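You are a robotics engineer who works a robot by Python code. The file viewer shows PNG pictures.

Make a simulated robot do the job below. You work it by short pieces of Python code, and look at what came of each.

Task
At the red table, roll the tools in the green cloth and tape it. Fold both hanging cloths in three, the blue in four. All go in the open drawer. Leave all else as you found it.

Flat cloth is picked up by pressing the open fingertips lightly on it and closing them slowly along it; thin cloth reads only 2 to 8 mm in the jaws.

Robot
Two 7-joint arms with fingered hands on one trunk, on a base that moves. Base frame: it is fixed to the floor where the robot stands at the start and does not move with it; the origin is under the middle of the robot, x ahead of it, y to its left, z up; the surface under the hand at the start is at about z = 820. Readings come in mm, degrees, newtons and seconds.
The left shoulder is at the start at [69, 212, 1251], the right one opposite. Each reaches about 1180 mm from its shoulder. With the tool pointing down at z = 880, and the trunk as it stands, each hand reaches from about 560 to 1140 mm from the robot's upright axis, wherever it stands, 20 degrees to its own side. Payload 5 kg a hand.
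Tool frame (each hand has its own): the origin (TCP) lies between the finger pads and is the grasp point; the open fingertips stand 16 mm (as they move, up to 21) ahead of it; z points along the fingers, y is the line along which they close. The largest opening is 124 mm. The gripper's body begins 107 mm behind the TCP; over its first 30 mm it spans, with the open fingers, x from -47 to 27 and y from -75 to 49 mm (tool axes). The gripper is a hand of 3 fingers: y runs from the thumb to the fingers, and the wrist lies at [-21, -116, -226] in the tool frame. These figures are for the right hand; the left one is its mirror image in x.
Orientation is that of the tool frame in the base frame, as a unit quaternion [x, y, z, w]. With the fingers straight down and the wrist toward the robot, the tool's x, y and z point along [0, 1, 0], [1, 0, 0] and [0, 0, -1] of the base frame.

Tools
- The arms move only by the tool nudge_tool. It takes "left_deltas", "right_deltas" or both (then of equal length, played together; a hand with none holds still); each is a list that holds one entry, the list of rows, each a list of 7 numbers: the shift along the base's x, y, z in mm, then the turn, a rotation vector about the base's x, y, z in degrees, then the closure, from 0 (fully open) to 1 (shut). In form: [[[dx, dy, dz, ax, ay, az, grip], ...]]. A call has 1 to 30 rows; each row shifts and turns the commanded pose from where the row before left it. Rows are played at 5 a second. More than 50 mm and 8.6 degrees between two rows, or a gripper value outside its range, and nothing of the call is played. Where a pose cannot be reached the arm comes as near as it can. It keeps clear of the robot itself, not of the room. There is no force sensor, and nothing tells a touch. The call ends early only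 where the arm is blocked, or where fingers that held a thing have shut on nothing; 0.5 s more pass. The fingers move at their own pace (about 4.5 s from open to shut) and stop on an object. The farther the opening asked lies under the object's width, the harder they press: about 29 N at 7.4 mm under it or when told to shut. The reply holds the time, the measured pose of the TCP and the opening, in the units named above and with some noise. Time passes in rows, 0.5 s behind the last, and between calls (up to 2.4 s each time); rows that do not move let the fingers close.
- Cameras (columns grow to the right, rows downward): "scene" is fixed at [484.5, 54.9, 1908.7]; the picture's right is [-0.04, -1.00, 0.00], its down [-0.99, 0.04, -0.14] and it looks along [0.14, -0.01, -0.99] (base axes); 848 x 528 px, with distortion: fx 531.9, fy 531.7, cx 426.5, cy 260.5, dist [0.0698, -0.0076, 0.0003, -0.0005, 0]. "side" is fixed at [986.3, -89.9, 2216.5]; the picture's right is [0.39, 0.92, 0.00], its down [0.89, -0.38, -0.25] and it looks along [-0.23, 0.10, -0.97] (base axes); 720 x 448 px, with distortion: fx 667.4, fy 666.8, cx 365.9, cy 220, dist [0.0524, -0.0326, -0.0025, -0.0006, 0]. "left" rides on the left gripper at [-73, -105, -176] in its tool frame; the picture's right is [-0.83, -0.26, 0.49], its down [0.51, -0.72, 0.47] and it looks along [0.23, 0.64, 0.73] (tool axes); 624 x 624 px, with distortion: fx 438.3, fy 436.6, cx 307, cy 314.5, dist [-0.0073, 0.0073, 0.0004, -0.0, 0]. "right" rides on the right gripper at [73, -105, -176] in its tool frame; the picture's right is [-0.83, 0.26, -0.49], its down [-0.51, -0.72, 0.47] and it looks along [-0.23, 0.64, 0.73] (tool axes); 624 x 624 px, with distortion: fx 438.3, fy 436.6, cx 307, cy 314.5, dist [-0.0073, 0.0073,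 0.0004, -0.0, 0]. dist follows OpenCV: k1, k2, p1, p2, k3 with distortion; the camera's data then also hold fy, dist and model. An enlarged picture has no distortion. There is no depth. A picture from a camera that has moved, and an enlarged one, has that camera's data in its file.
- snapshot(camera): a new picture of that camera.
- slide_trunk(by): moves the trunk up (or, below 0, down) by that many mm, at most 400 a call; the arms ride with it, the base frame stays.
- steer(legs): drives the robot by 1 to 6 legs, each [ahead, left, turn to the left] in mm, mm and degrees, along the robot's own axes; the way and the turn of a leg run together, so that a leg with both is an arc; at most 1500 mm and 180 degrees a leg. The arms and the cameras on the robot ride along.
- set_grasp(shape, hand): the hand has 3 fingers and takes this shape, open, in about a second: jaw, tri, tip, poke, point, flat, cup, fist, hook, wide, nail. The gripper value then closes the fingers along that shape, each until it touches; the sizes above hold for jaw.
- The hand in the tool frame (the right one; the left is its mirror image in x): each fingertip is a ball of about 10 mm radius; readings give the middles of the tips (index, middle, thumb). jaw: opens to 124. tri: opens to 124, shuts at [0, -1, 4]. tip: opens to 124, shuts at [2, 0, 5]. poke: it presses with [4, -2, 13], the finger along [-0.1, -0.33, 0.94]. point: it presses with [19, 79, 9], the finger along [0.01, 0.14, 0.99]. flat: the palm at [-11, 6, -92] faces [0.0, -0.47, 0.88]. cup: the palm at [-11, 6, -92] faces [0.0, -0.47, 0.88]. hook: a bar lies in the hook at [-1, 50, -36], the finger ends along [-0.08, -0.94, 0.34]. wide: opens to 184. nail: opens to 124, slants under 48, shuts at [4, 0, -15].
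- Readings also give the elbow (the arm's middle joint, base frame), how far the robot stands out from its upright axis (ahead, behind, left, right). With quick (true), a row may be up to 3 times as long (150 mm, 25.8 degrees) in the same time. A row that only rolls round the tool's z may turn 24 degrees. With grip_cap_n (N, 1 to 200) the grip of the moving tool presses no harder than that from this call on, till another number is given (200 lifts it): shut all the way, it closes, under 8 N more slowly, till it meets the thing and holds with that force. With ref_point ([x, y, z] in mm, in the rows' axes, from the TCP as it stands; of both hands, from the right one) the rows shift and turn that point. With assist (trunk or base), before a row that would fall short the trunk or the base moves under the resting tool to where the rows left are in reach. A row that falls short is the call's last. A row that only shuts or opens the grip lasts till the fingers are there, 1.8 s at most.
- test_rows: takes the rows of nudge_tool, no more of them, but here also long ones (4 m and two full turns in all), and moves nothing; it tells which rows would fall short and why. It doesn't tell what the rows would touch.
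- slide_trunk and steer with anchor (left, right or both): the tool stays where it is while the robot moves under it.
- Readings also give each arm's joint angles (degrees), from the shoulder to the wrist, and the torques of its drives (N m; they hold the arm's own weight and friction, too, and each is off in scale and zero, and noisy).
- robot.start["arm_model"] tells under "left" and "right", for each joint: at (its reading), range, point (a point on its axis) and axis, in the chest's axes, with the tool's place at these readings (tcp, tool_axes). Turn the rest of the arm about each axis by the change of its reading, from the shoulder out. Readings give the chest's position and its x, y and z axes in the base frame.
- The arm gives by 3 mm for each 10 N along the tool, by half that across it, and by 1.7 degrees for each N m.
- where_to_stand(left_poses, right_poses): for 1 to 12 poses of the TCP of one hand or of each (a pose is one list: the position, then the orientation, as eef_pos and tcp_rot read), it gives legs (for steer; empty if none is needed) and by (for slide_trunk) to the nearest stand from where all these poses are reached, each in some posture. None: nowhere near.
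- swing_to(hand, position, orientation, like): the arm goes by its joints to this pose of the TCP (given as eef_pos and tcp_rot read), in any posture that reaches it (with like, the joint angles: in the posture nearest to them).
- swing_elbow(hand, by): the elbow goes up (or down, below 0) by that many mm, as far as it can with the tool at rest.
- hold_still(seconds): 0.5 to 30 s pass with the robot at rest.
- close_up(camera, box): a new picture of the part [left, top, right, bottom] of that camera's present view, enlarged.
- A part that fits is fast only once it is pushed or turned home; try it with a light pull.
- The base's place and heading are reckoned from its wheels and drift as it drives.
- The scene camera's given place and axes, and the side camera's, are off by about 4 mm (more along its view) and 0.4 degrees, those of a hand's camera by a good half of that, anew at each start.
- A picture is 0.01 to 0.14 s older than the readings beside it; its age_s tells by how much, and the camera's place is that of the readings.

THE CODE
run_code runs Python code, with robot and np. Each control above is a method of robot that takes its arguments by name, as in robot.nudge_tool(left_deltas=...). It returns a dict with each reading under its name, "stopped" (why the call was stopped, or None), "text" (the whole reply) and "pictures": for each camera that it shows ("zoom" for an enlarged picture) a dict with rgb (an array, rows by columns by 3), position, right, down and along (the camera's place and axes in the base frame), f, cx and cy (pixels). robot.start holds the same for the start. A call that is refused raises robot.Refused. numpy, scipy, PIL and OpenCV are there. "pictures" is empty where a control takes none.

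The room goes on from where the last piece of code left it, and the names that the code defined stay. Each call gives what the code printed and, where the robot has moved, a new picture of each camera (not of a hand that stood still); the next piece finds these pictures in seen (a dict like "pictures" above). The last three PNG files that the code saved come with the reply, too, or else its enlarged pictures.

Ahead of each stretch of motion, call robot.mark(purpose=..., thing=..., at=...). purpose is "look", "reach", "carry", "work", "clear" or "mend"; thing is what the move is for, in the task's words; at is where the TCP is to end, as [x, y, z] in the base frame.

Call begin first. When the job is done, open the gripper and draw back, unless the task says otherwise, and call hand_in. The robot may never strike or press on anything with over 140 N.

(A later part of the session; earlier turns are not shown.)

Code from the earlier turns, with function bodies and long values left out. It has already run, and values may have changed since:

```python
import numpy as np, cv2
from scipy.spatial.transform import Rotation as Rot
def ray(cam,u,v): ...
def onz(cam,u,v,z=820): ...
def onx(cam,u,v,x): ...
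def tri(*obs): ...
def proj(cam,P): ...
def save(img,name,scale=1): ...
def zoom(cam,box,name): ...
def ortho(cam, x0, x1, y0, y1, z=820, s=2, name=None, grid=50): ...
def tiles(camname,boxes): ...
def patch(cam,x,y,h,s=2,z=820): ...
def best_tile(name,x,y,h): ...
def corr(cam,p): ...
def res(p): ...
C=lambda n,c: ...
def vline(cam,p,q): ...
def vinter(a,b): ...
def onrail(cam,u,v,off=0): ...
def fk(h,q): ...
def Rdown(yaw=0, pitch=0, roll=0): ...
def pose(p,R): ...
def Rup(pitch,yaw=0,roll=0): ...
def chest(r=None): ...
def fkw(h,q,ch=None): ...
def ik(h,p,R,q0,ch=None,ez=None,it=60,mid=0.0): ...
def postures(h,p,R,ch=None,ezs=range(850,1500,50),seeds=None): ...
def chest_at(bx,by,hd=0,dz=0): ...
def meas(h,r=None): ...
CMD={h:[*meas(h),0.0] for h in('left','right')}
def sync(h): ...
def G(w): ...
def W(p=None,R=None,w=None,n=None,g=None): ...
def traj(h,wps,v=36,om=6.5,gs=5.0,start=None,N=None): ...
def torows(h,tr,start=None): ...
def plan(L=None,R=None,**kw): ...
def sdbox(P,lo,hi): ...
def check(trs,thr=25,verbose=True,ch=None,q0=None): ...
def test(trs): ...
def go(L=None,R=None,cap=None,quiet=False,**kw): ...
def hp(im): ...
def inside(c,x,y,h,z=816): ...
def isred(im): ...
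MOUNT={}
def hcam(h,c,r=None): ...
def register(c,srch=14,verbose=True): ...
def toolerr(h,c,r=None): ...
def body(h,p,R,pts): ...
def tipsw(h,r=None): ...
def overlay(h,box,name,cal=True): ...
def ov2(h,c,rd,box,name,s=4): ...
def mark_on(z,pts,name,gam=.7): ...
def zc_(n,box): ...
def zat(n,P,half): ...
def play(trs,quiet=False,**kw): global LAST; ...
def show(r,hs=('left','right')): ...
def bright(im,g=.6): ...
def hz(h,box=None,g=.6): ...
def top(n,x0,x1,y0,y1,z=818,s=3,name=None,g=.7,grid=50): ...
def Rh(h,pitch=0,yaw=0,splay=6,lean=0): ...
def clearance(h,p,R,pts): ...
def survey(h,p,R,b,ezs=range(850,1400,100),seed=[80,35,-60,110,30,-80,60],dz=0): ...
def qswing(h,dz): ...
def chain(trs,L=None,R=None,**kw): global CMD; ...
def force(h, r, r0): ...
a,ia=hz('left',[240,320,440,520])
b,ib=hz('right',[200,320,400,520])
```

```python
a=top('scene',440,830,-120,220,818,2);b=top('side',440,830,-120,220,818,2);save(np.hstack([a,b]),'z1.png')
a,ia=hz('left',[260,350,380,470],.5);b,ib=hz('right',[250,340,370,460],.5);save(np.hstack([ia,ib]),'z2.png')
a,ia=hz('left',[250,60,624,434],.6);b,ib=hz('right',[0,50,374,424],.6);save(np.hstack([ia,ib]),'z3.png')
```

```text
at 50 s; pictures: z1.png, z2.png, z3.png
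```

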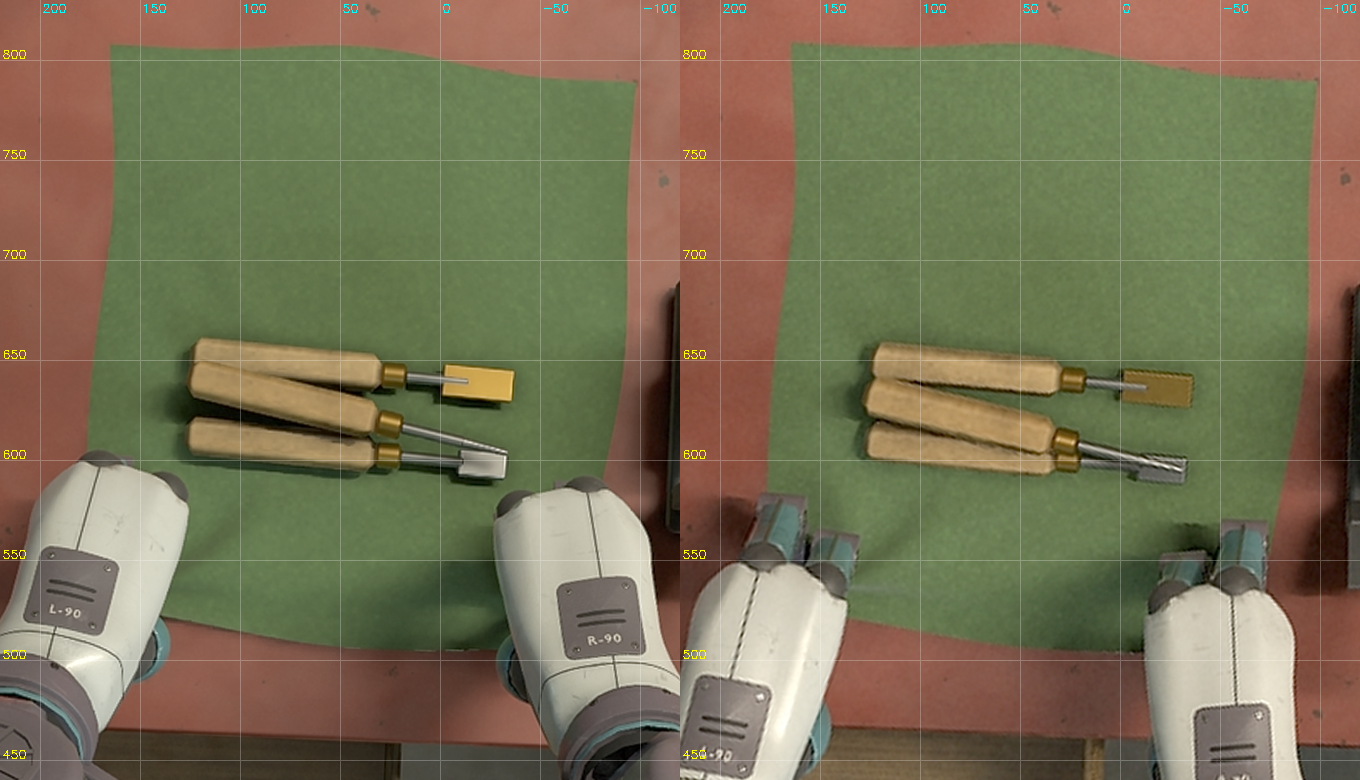

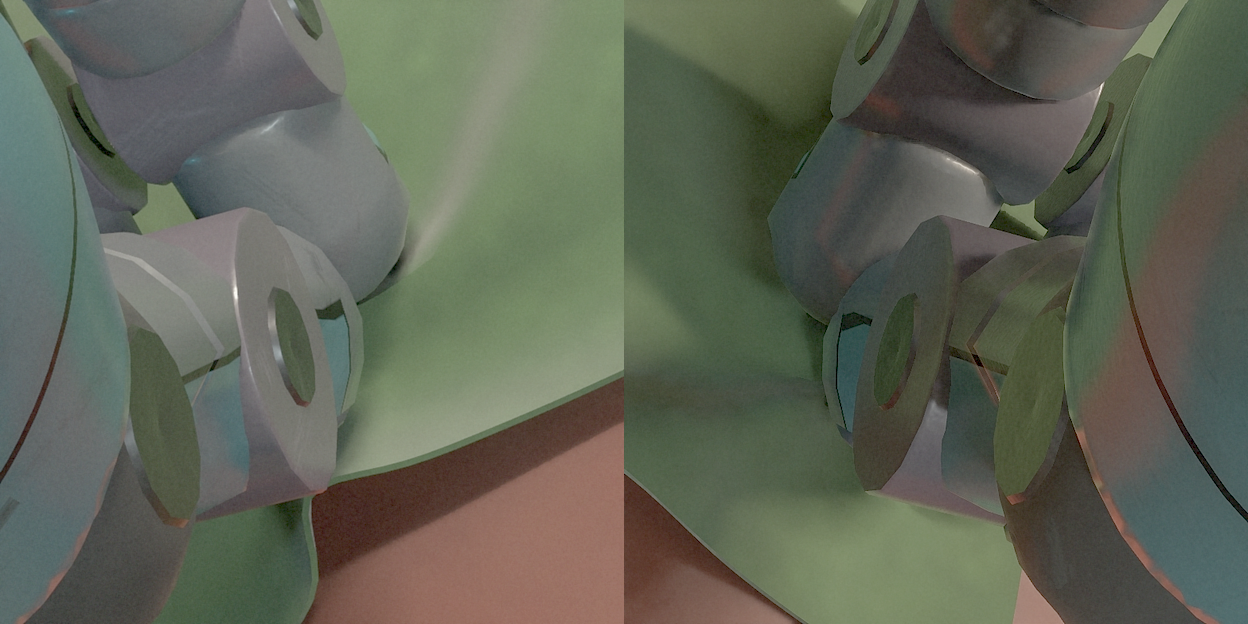

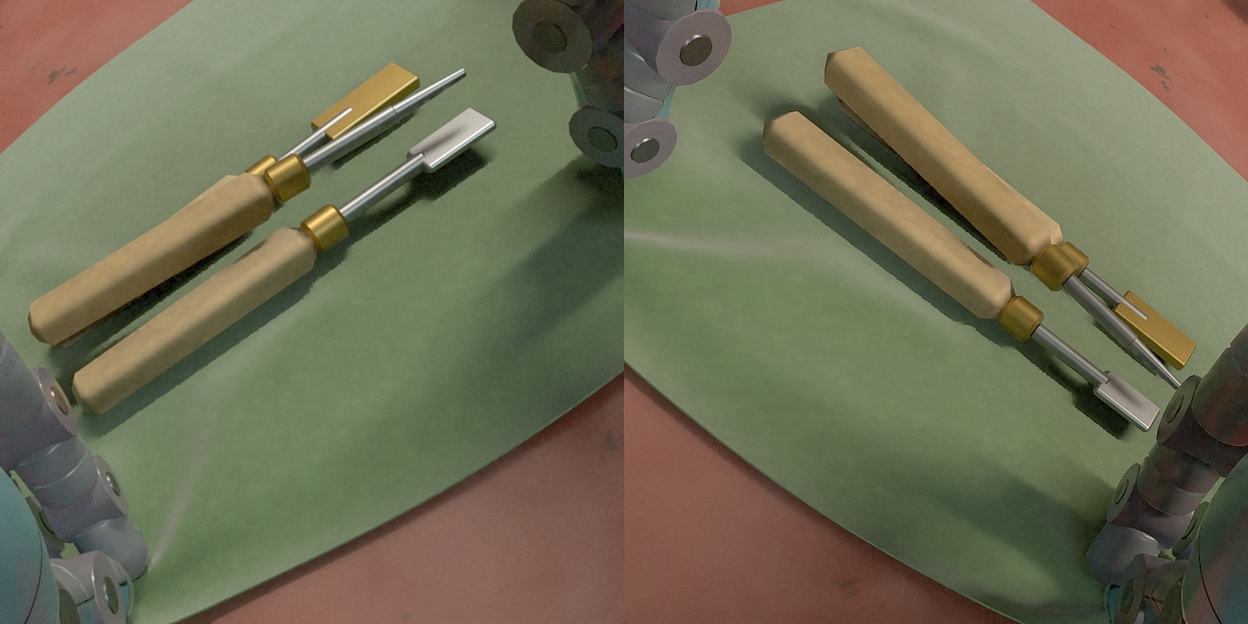

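```python
robot.mark(purpose='work',thing='green cloth (fold near edge over the tools)',at=[660,-50,850])
r=go(R=[W([536,-46,858],Rh('right',-5,-3),n=5)],L=[W([546,158,855],Rh('left',-5,-3),n=5)])
a,ia=hz('left',[240,320,440,520]);b,ib=hz('right',[200,320,400,520]);save(np.hstack([ia,ib]),'z1.png')
```

```text
left t 51.9 p [545.3 159.8 853.2] err [-0.7  1.8 -1.8] rerr [-0.2 -0.1 -0.2] w 2.1 elbow [ 363.  618. 1200.]
    q [110, 42, -105, 122, 42, -69, 84] tips [[-6.2, 10.1, 4.8], [15.7, 4.4, 1.0], [0.9, -0.5, 0.3]] tq [45.42, 1.49, 13.12, 3.53, -0.63, 0.25, -0.32]
right t 51.9 p [534.7 -45.  857.9] err [-1.3  1.  -0.1] rerr [ 0.1 -0.1 -0.1] w 0.5 elbow [ 189. -405.  939.]
    q [54, 42, -39, 127, 30, -92, 49] tips [[9.0, 9.7, 4.1], [-15.4, 5.8, 3.2], [-1.1, -1.9, -0.4]] tq [22.83, 14.04, 10.93, 11.86, -0.89, 0.94, 0.21]
at 52 s; pictures: scene, right, left, side, z1.png
```

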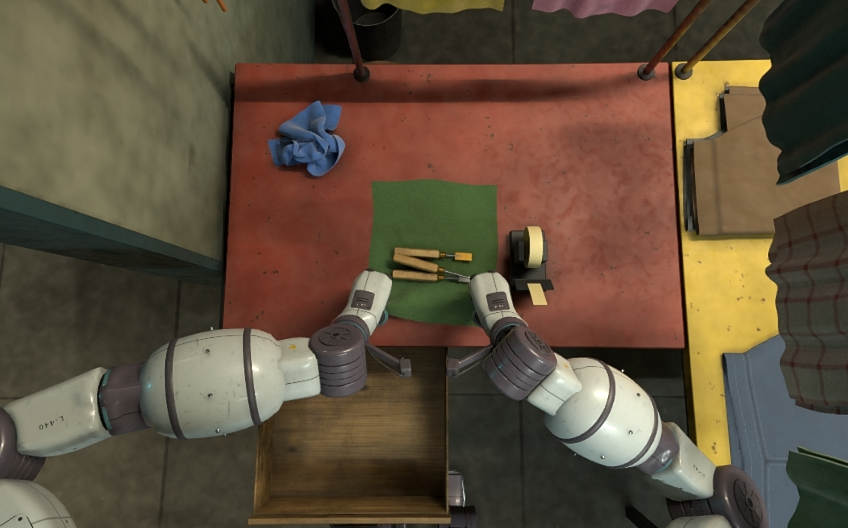

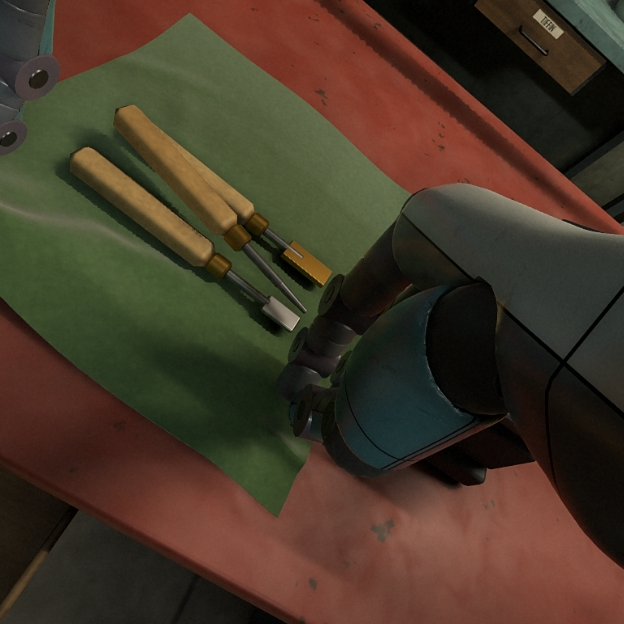

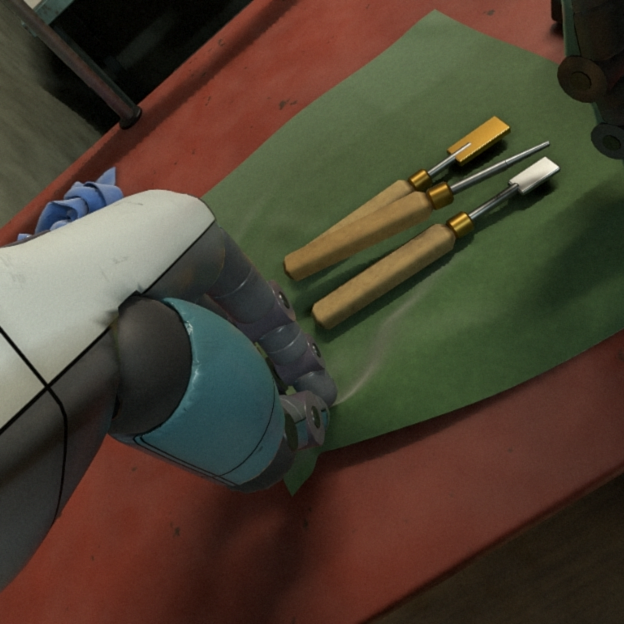

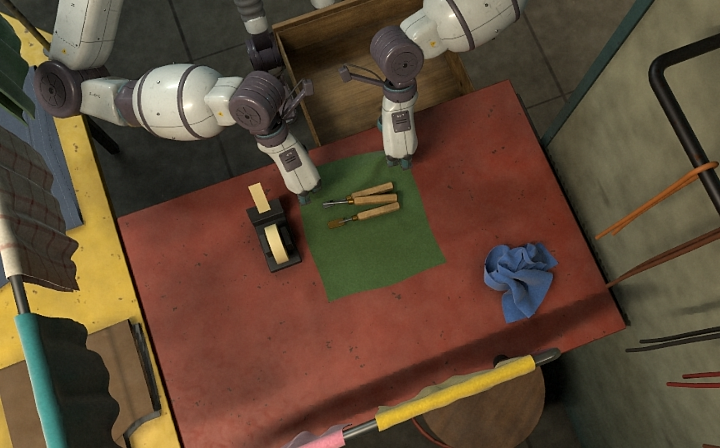

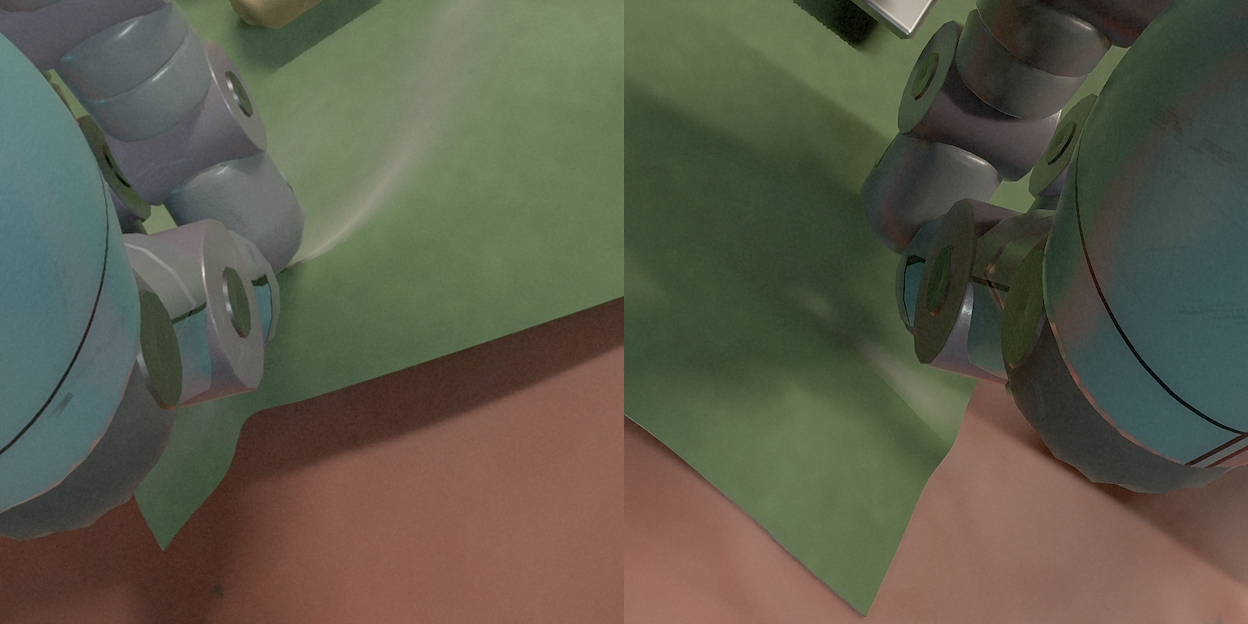

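```python
a=top('scene',440,700,-120,220,830,2);b=top('side',440,700,-120,220,830,2);save(np.hstack([a,b]),'z1.png')
a,ia=hz('right',[200,340,400,540],.45);b,ib=hz('left',[424,100,624,400],.5);save(np.hstack([ia,ib]),'z2.png')
cr=hcam('right',seen['right']);cl=hcam('left',seen['left'])
print('R corner on table',onz(cr,279,516,819).round(1),'L corner',onz(cl,292,496,817).round(1))
zs=zat('side',[530,-50,840],25);save(bright(zs['rgb']),'z3.png')
```

```text
R corner on table [492.6 -67.3 819. ] L corner [530.7 202.  817. ]
at 52 s; pictures: z1.png, z2.png, z3.png
```

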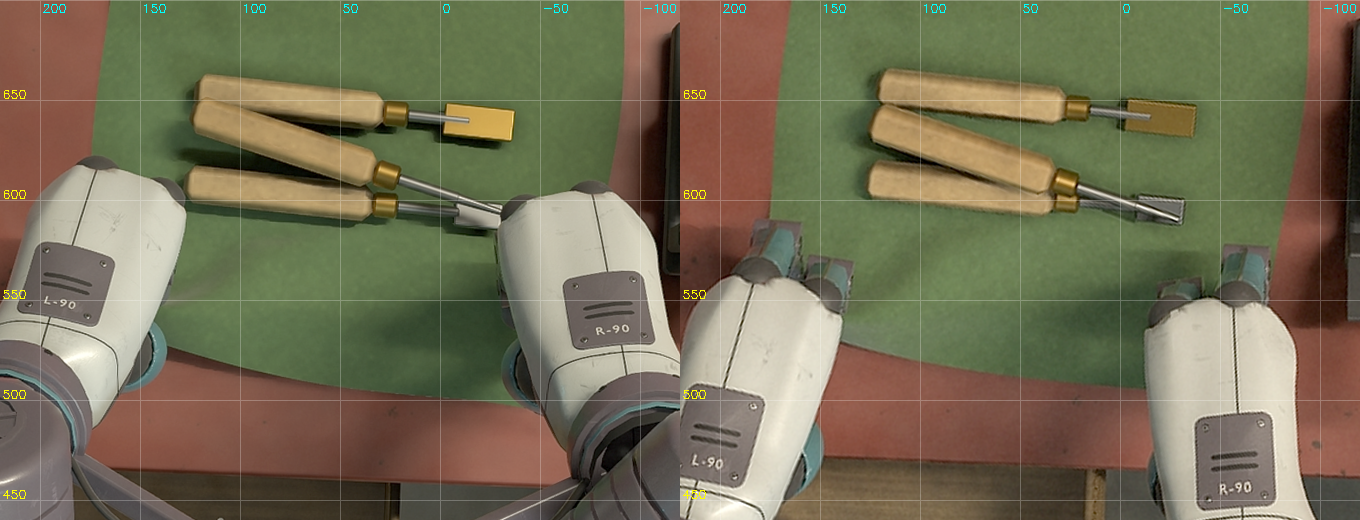

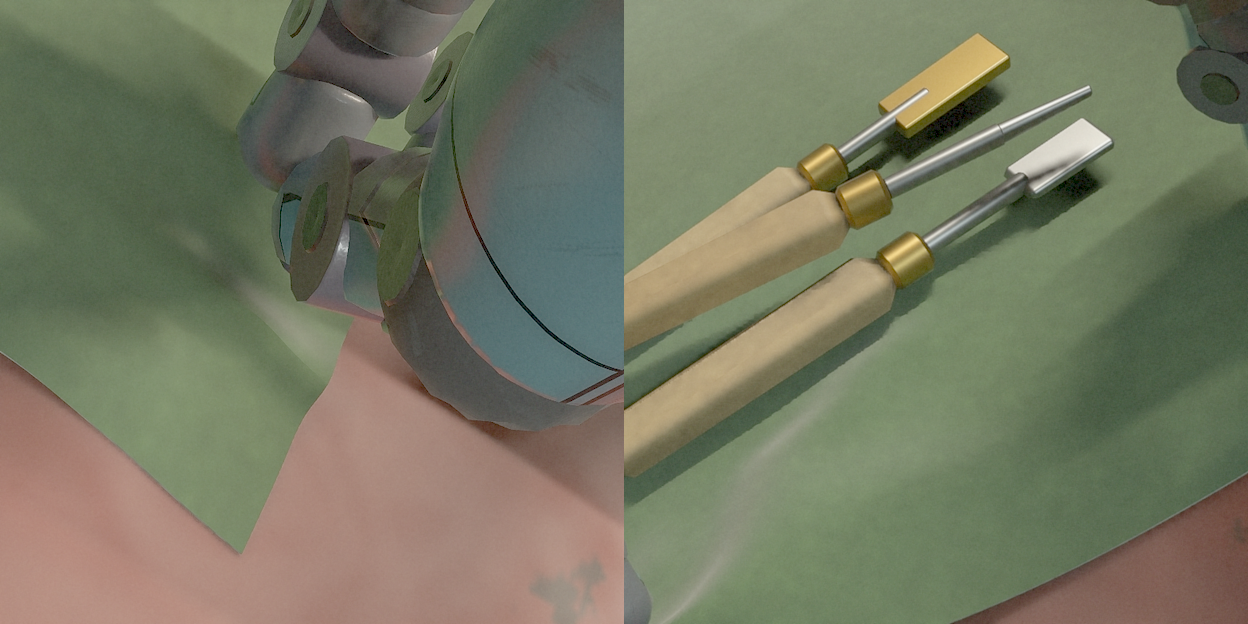

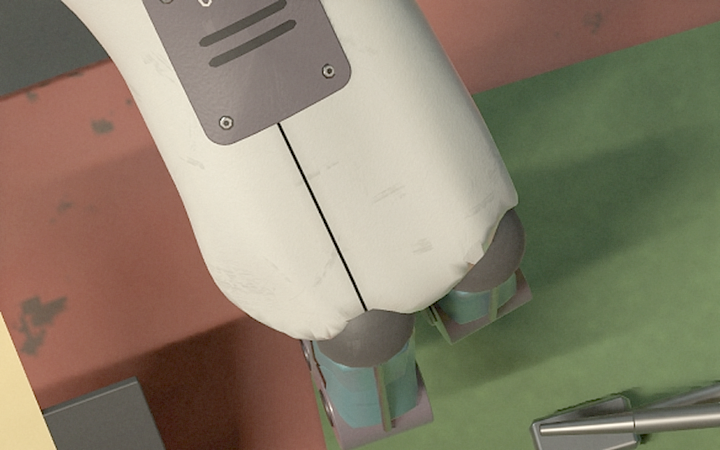

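```python
robot.mark(purpose='mend',thing='green cloth (right pinch missed)',at=[551,-48,830])
r=go(R=[W([534,-48,850],Rh('right',1,-3),46,n=9),W([534,-48,832],None,46,n=4)])
a,ia=hz('right',[200,320,420,540],.5)
r=go(R=[W([545,-48.5,830.5],Rh('right',3.5,-3),20,n=7),W([552,-49,828.5],Rh('right',4,-3),0,n=6),W(None,None,n=2)])
b,ib=hz('right',[200,320,420,540],.5);save(np.hstack([ia,ib]),'z1.png')
```

```text
right t 54.9 p [533.  -46.7 834.1] err [-1.   1.3  2.1] rerr [ 0.1  0.4 -0.1] w 43.7 elbow [ 163. -416.  934.]
    q [50, 44, -40, 128, 22, -86, 50] tips [[8.9, 32.8, 4.9], [-15.4, 33.3, 5.1], [-0.7, -33.8, 2.5]] tq [18.8, 15.12, 9.19, 9.98, -0.31, 0.58, -0.04]
right t 58.2 p [550.2 -47.3 832. ] err [-1.8  1.7  3.5] rerr [ 0.3 -0.1  0.1] w 5.2 elbow [ 160. -415.  931.]
    q [50, 44, -40, 127, 19, -82, 50] tips [[8.0, 10.9, 3.9], [-14.4, 7.3, 1.1], [0.7, -5.6, 2.0]] tq [17.27, 17.62, 8.82, 9.01, -0.48, 0.35, 0.02]
at 58 s; pictures: scene, right, side, z1.png
```

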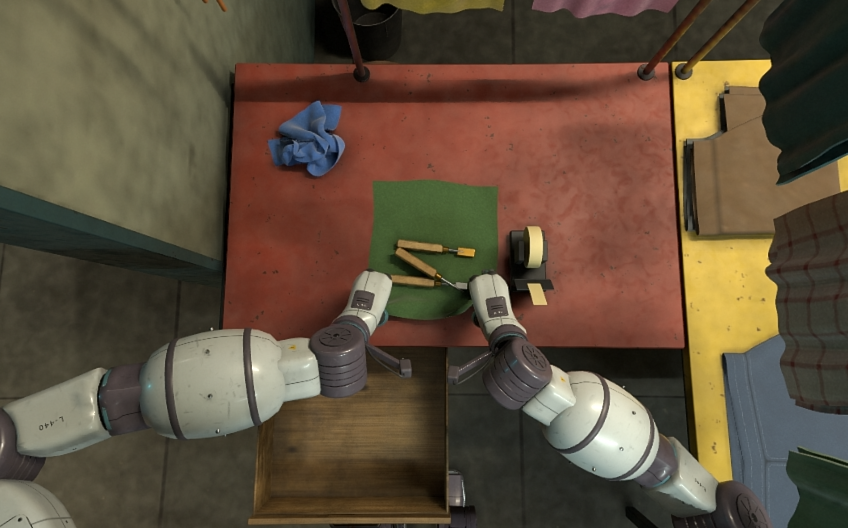

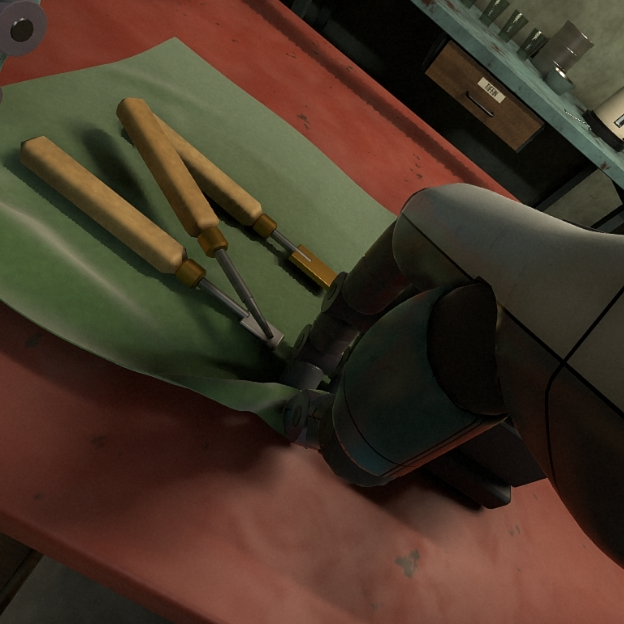

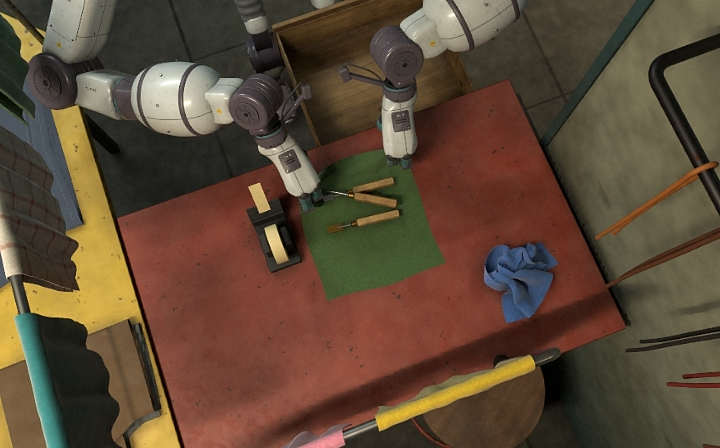

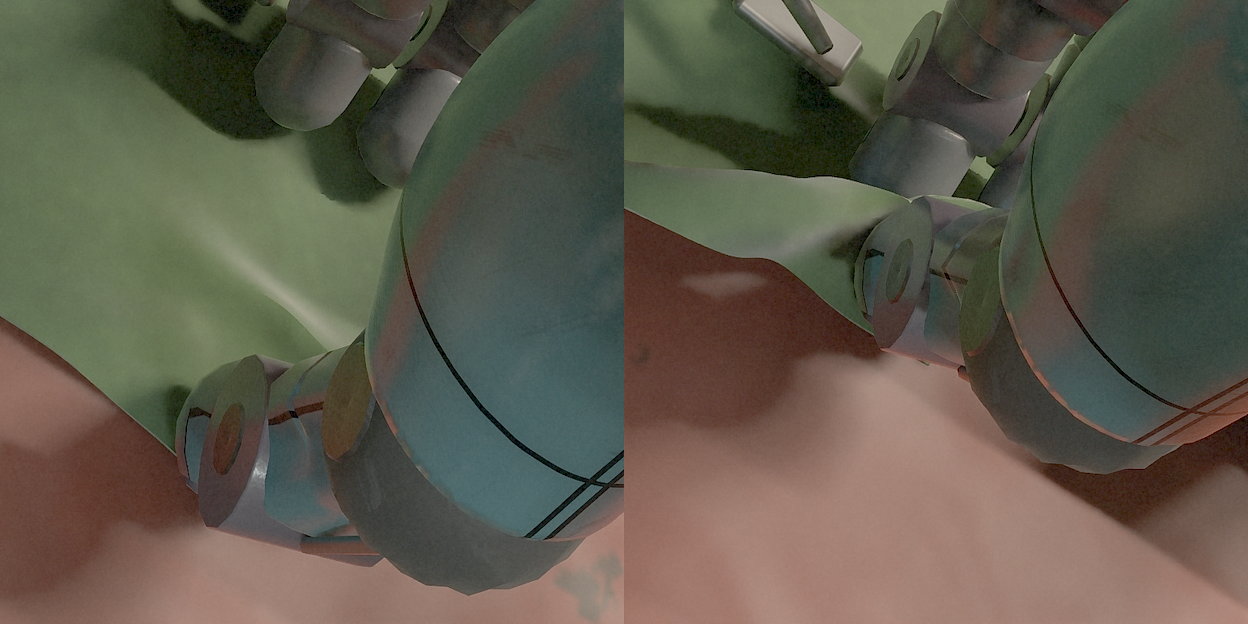

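```python
a=top('scene',470,820,-120,220,826,2);b=top('side',470,820,-120,220,826,2);save(np.hstack([a,b]),'z1.png')
a,ia=hz('left',[230,100,624,494],.6);b,ib=hz('right',[0,60,394,454],.6);save(np.hstack([ia,ib]),'z3.png')
```

```text
at 59 s; pictures: z1.png, z3.png
```

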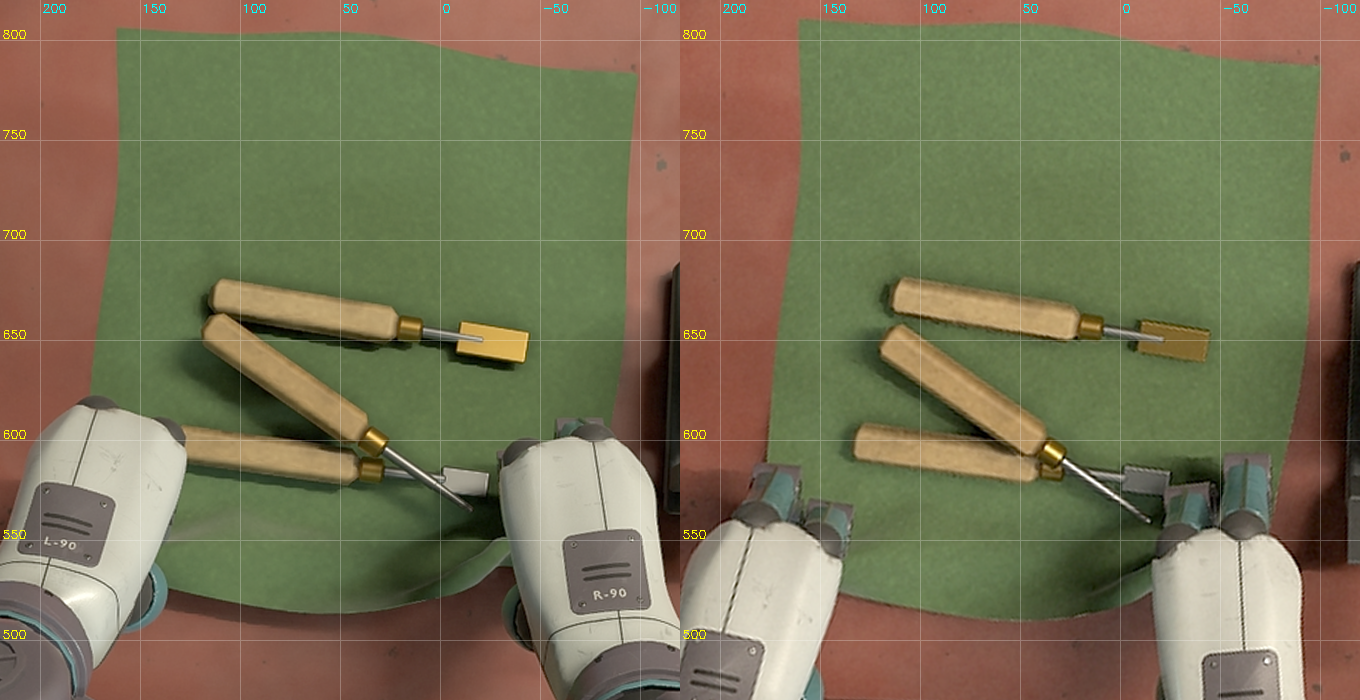

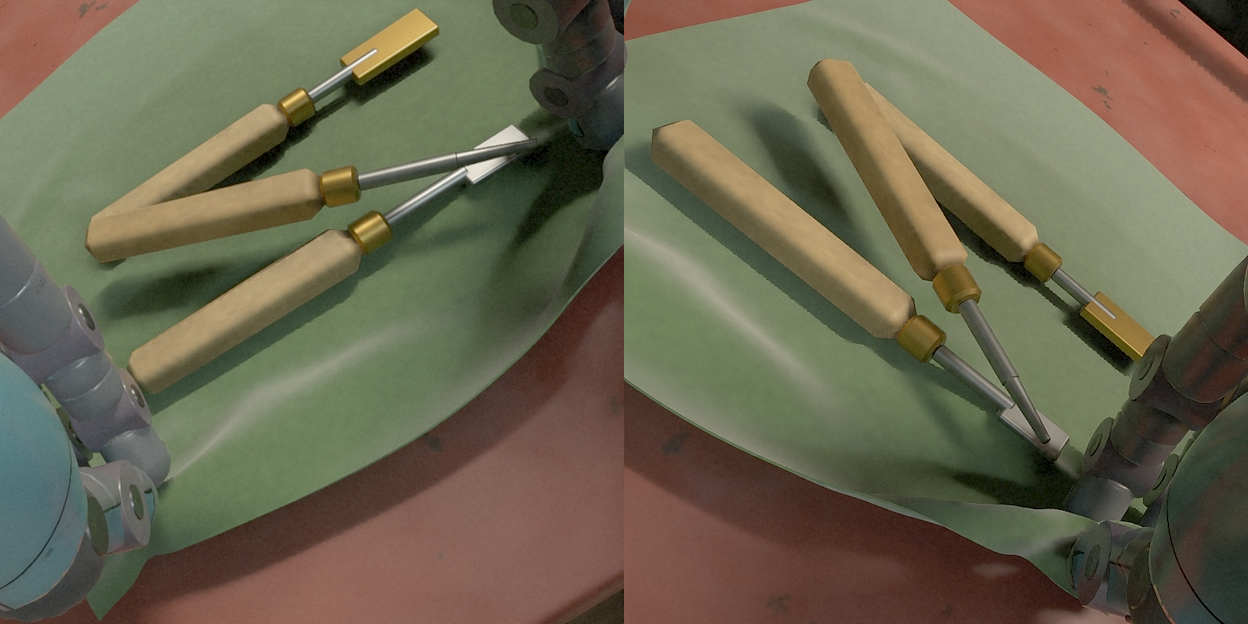

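```python
tr=plan(R=[W([556,-50,862],Rh('right',-8,-3),n=4),W([592,-52,888],Rh('right',-28,-3),n=5),W([635,-53,880],Rh('right',-46,-3),n=5)],
        L=[W([552,160,870],Rh('left',-10,-3),n=4),W([597,160,898],Rh('left',-28,-3),n=5),W([648,158,888],Rh('left',-46,-3),n=5)])
check(tr,thr=35)
full=chain(tr,R=[W([675,-53,850],Rh('right',-62,-3))],L=[W([690,155,850],Rh('left',-62,-3))]);check(full,thr=35)
t=test(full)
```

```text
left N 14 near: {} unreach [] elbow [ 433.  500. 1213.] q [112.  26. -99.  77.  98. -82.  42.]
right N 14 near: {'disp': (33, 'fing', 11)} unreach [] elbow [ 344. -296.  995.] q [  77.   27.  -40.   82.   58. -114.   34.]
arm-arm (47, 'cam', 'cam', 3)
left N 19 near: {'table': (12, 'fing', 18)} unreach [] elbow [ 457.  380. 1165.] q [106.  11. -99.  43. 107. -96.  24.]
right N 19 near: {'disp': (33, 'fing', 11), 'table': (12, 'fing', 18)} unreach [] elbow [ 400. -237. 1045.] q [  86.   20.  -50.   54.   66. -115.   25.]
arm-arm (45, 'cam', 'cam', 18)
TEST every row is in reach
left fingertips at the last pose, as now bent (base frame): [[690.0, 149.0, 839.0], [693.0, 172.0, 843.0], [690.0, 158.0, 849.0]]
right fingertips at the last pose, as now bent (base frame): [[676.0, -42.0, 839.0], [676.0, -66.0, 841.0], [671.0, -52.0, 855.0]]
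at 59 s; pictures: scene, side
```

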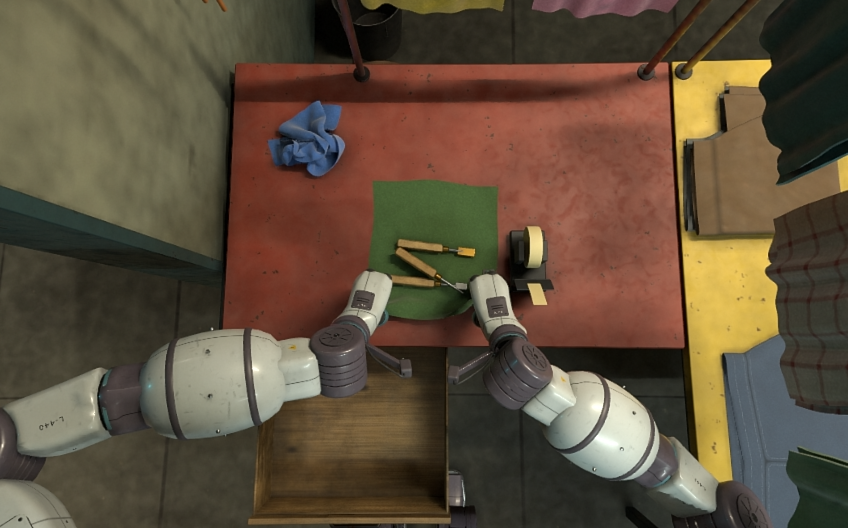

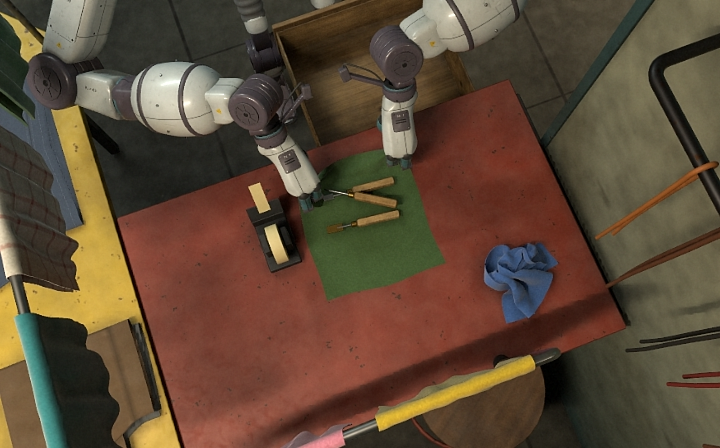

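```python
robot.mark(purpose='work',thing='green cloth (fold near edge over the tools)',at=[675,-53,850])
r=play(tr)
```

```text
left t 60.3 p [572.2 162.3 885.7] err [-75.8   4.3  -2.3] rerr [ -1.5 -27.1  -0. ] w 0.0 elbow [ 380.  601. 1231.]
    q [114, 40, -102, 112, 67, -69, 70] tips [[-9.0, 8.3, 4.7], [16.3, 5.3, 5.7], [0.6, -6.2, 3.5]] tq [48.94, 0.04, 13.91, 1.24, -0.1, 0.36, -0.36]
right t 60.3 p [571.4 -50.2 878.9] err [-63.6   2.8  -1.1] rerr [ -1.1 -27.5  -0.1] w 0.5 elbow [ 250. -378.  958.]
    q [64, 38, -38, 115, 44, -101, 44] tips [[4.8, 11.2, 5.4], [-14.6, 7.3, 2.7], [-1.9, -5.9, 0.2]] tq [27.35, 12.08, 11.07, 11.54, -0.37, 0.64, 0.07]
STOPPED time: 60.3
at 60 s; pictures: scene, right, left, side
```

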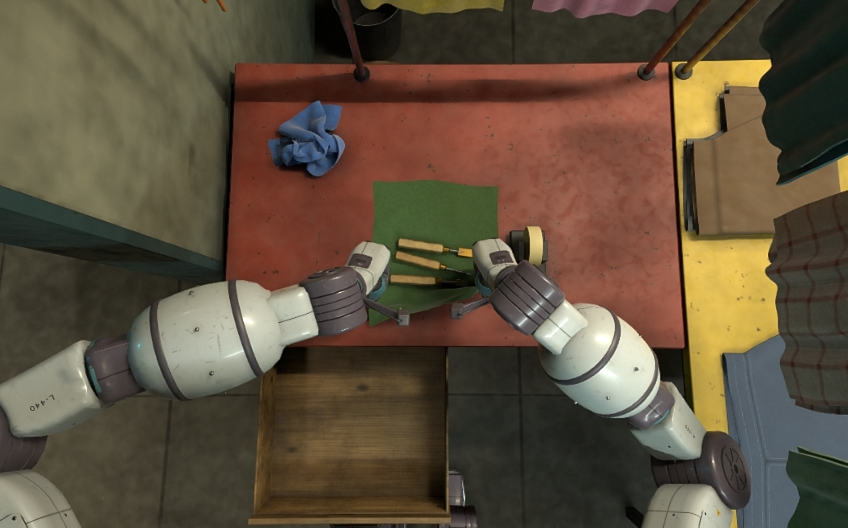

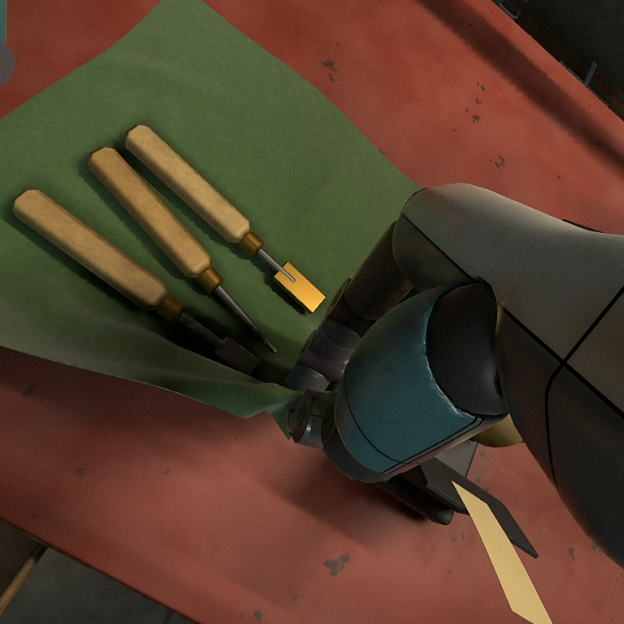

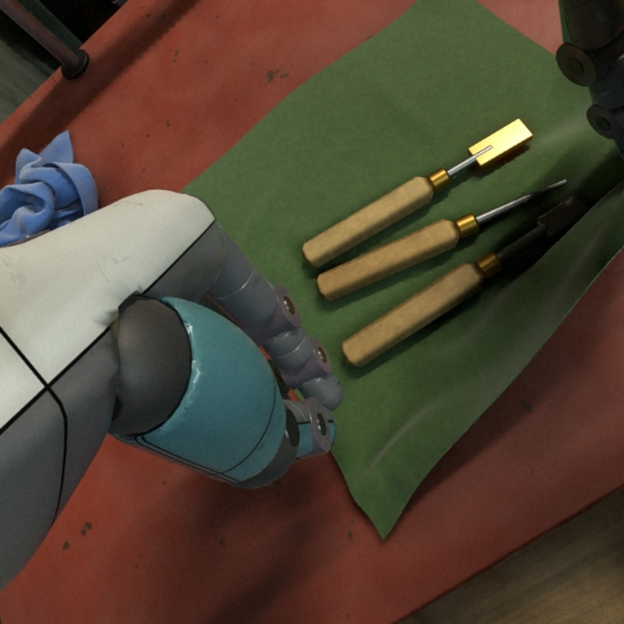

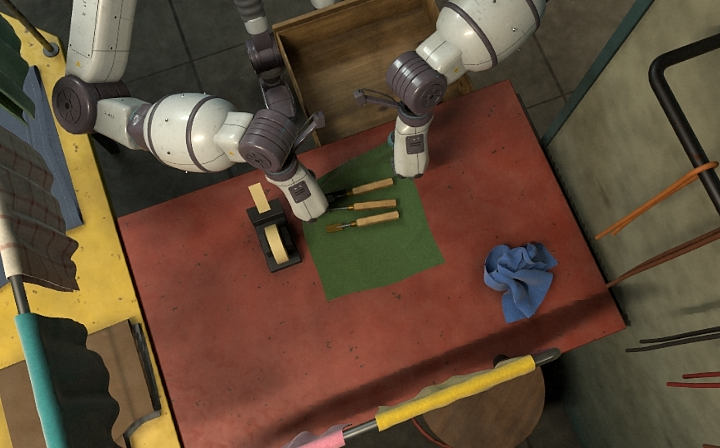

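```python
print(r['stopped']);print(r['text'][-500:])
def show(r,hs=('left','right')):
    for h in hs:
        p,R=meas(h,r)
        print(h,'t',r['time'],'p',p.round(1),'err',(p-CMD[h][0]).round(1),'rerr',np.degrees(Rot.from_matrix(R@CMD[h][1].T).as_rotvec()).round(1),'w',r[h+'_gripper_width'],'elbow',np.round(r[h+'_elbow']))
        print('    q',np.round(r[h+'_joint angles']).astype(int).tolist(),'tips',r[h+'_fingertips'],'tq',r[h+'_joint torques'])
    if r['stopped']: print('STOPPED',r['stopped'],[l for l in r['text'].split('\n') if 'row' in l or 'stop' in l])
cr=hcam('right',seen['right']);cl=hcam('left',seen['left'])
print('L hem',[onz(cl,*uv,817).round(1) for uv in[(385,540),(410,500),(437,465),(480,415),(355,497),(335,458)]])
print('steel butt',onz(cl,350,355,824).round(1),onz(cl,480,272,824).round(1))
a=top('scene',470,820,-120,220,822,2);b=top('side',470,820,-120,220,822,2);save(np.hstack([a,b]),'z1.png')
a,ia=hz('left',[280,280,624,624],.6);b,ib=hz('right',[160,300,380,520],.5);save(np.hstack([ia,ib]),'z3.png')
print(CMD['left'][2],CMD['right'][2])
```

```text
stopped in row 7 (left hand): the held thing left the tool; the commanded pose is now the measured one
, -377.9, 958.0]
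left joints allow a turn about the tool's z of: [210.0, -140.0]
right joints allow a turn about the tool's z of: [120.0, -220.0]
trunk travel left (down, up): [-445.0, 118.0]
robot x, y, heading: [-79.0, 110.0, -0.1]
stands out: [740.0, 260.0, 570.0, 580.0]
chest position: [-26.8, 110.1, 1260.6]
chest axes: [[0.8974, -0.0001, -0.4413], [0.0001, 1.0, 0.0], [0.4413, 0.0, 0.8974]]
stopped in row 7 (left hand): the held thing left the tool; the commanded pose is now the measured one
L hem [array([504.2, 184.7, 817. ]), array([513.8, 159.6, 817. ]), array([520.8, 135.3, 817. ]), array([529.2,  98.7, 817. ]), array([532. , 186.3, 817. ]), array([556.9, 183.9, 817. ])]
steel butt [601.3 137.9 824. ] [593.1  45.9 824. ]
1.0 1.0
at 61 s; pictures: z1.png, z3.png
```

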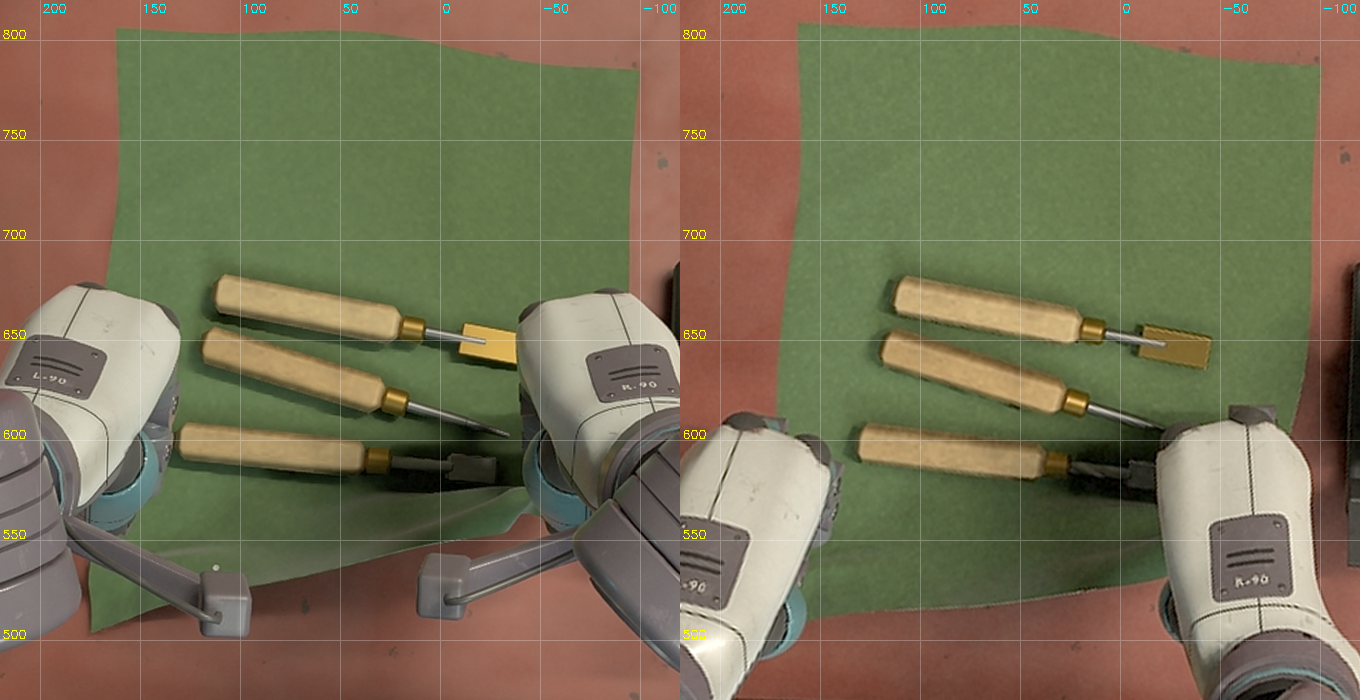

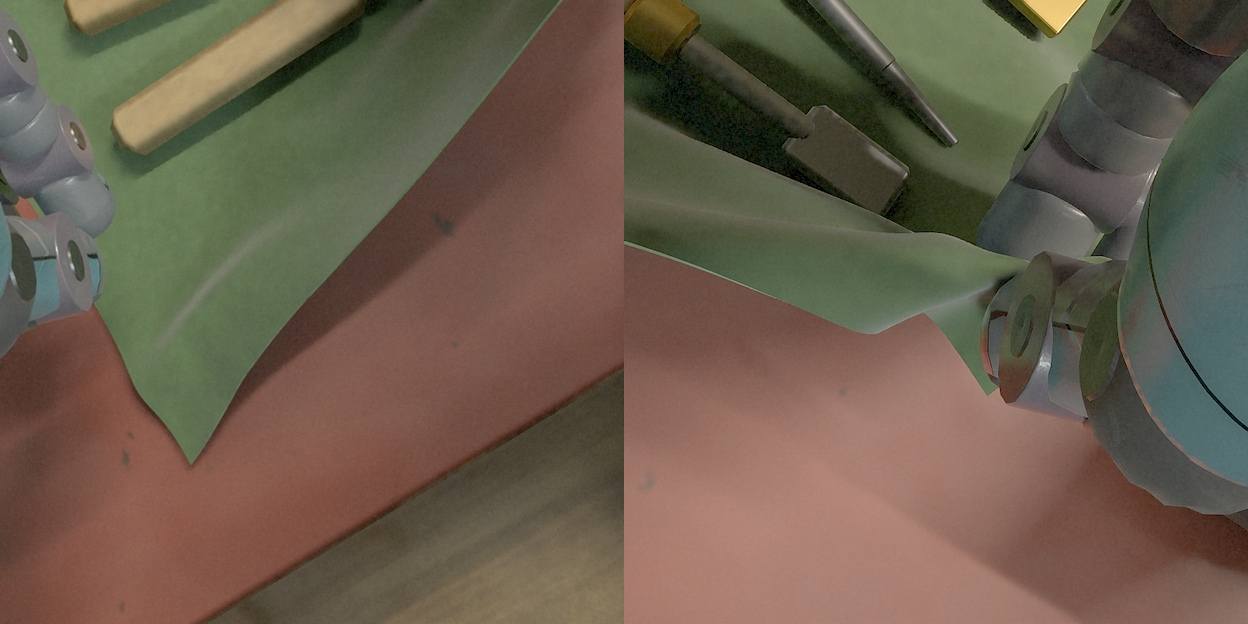

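```python
tr=plan(L=[W([556,163,868],Rh('left',-4,0),40,n=8),W([548,163,845],Rh('left',1,0),46,n=3),W([548,163,828.5],None,46,n=4)])
check(tr)
robot.mark(purpose='mend',thing='green cloth (left pinch slipped)',at=[564,163,826])
r=play(tr)
a,ia=hz('left',[220,320,440,540],.5);save(ia,'z1.png')
```

```text
left N 15 near: {} unreach [] elbow [ 364.  615. 1180.] q [ 107.   42. -107.  124.   31.  -72.   91.]
arm-arm (51, 'cam', 'cam', 0)
left t 64.3 p [547.1 162.9 829.9] err [-0.9 -0.1  1.4] rerr [ 0.1  0.  -0.1] w 46.5 elbow [ 363.  615. 1182.]
    q [107, 42, -107, 124, 31, -72, 91] tips [[-7.5, 33.1, 4.7], [15.8, 32.5, 5.3], [-0.2, -33.0, 2.6]] tq [42.22, 2.05, 11.82, 3.85, -0.41, 0.18, -0.35]
at 64 s; pictures: scene, left, side, z1.png
```

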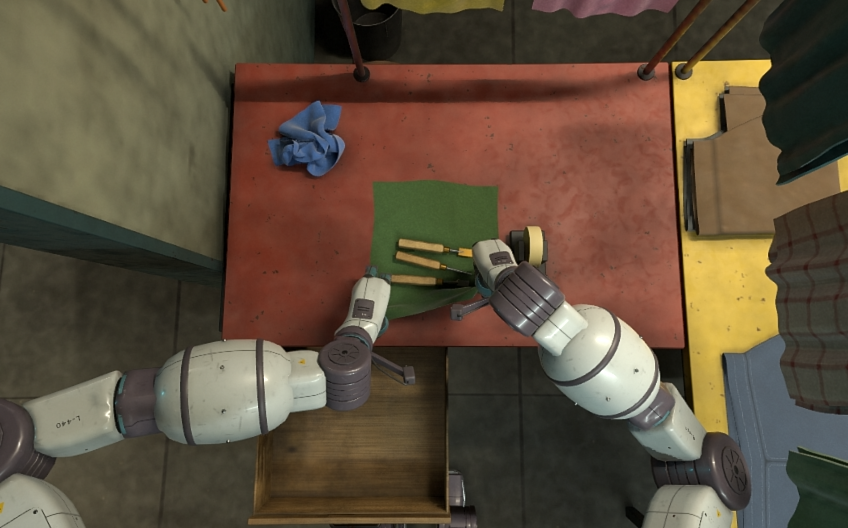

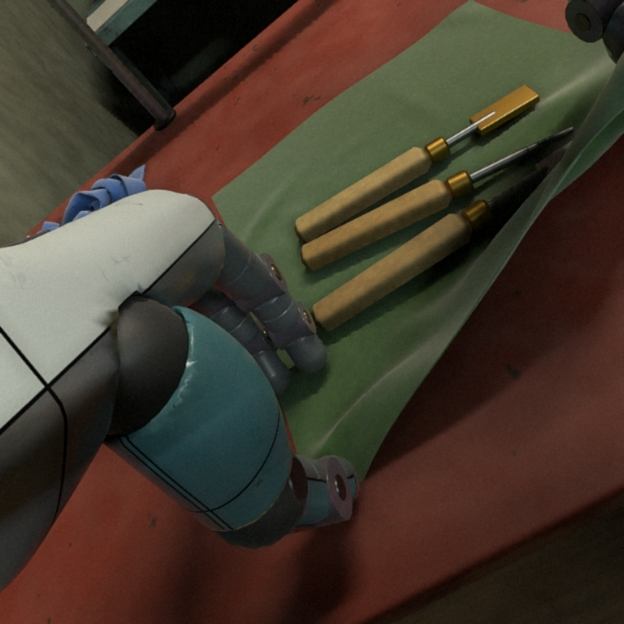

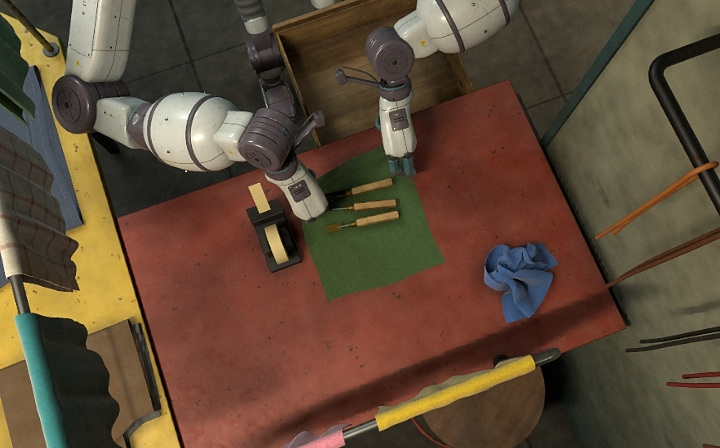

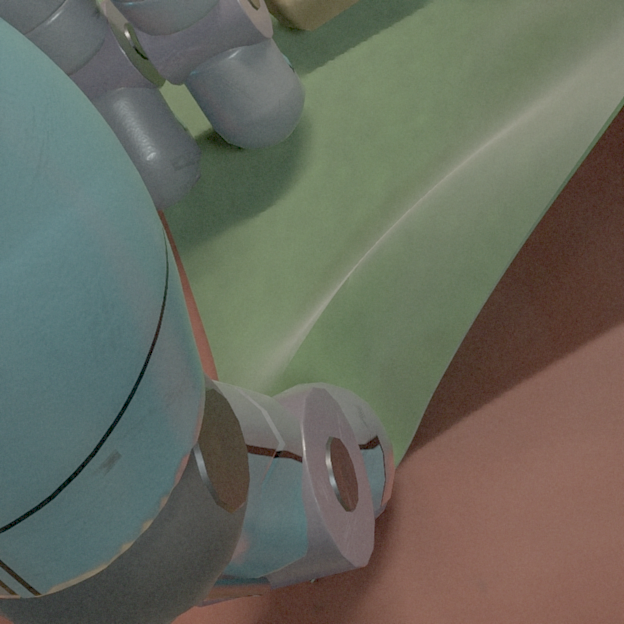

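```python
r=go(L=[W([558,161,826.5],Rh('left',3.5,0),20,n=7),W([564,160,824.5],Rh('left',4,0),0,n=6),W(None,None,n=2)])
a,ia=hz('left',[220,320,440,540],.5);save(ia,'z1.png')
```

```text
left t 68.0 p [562.8 159.9 828.2] err [-1.2 -0.1  3.7] rerr [-0.2 -0.2 -0.3] w 4.7 elbow [ 364.  612. 1175.]
    q [106, 41, -107, 122, 27, -71, 92] tips [[-9.0, 13.5, 5.1], [14.6, 8.1, 1.9], [0.0, -5.3, 1.6]] tq [40.02, 2.34, 10.36, 3.18, -0.14, 0.05, -0.42]
at 68 s; pictures: scene, left, side, z1.png
```

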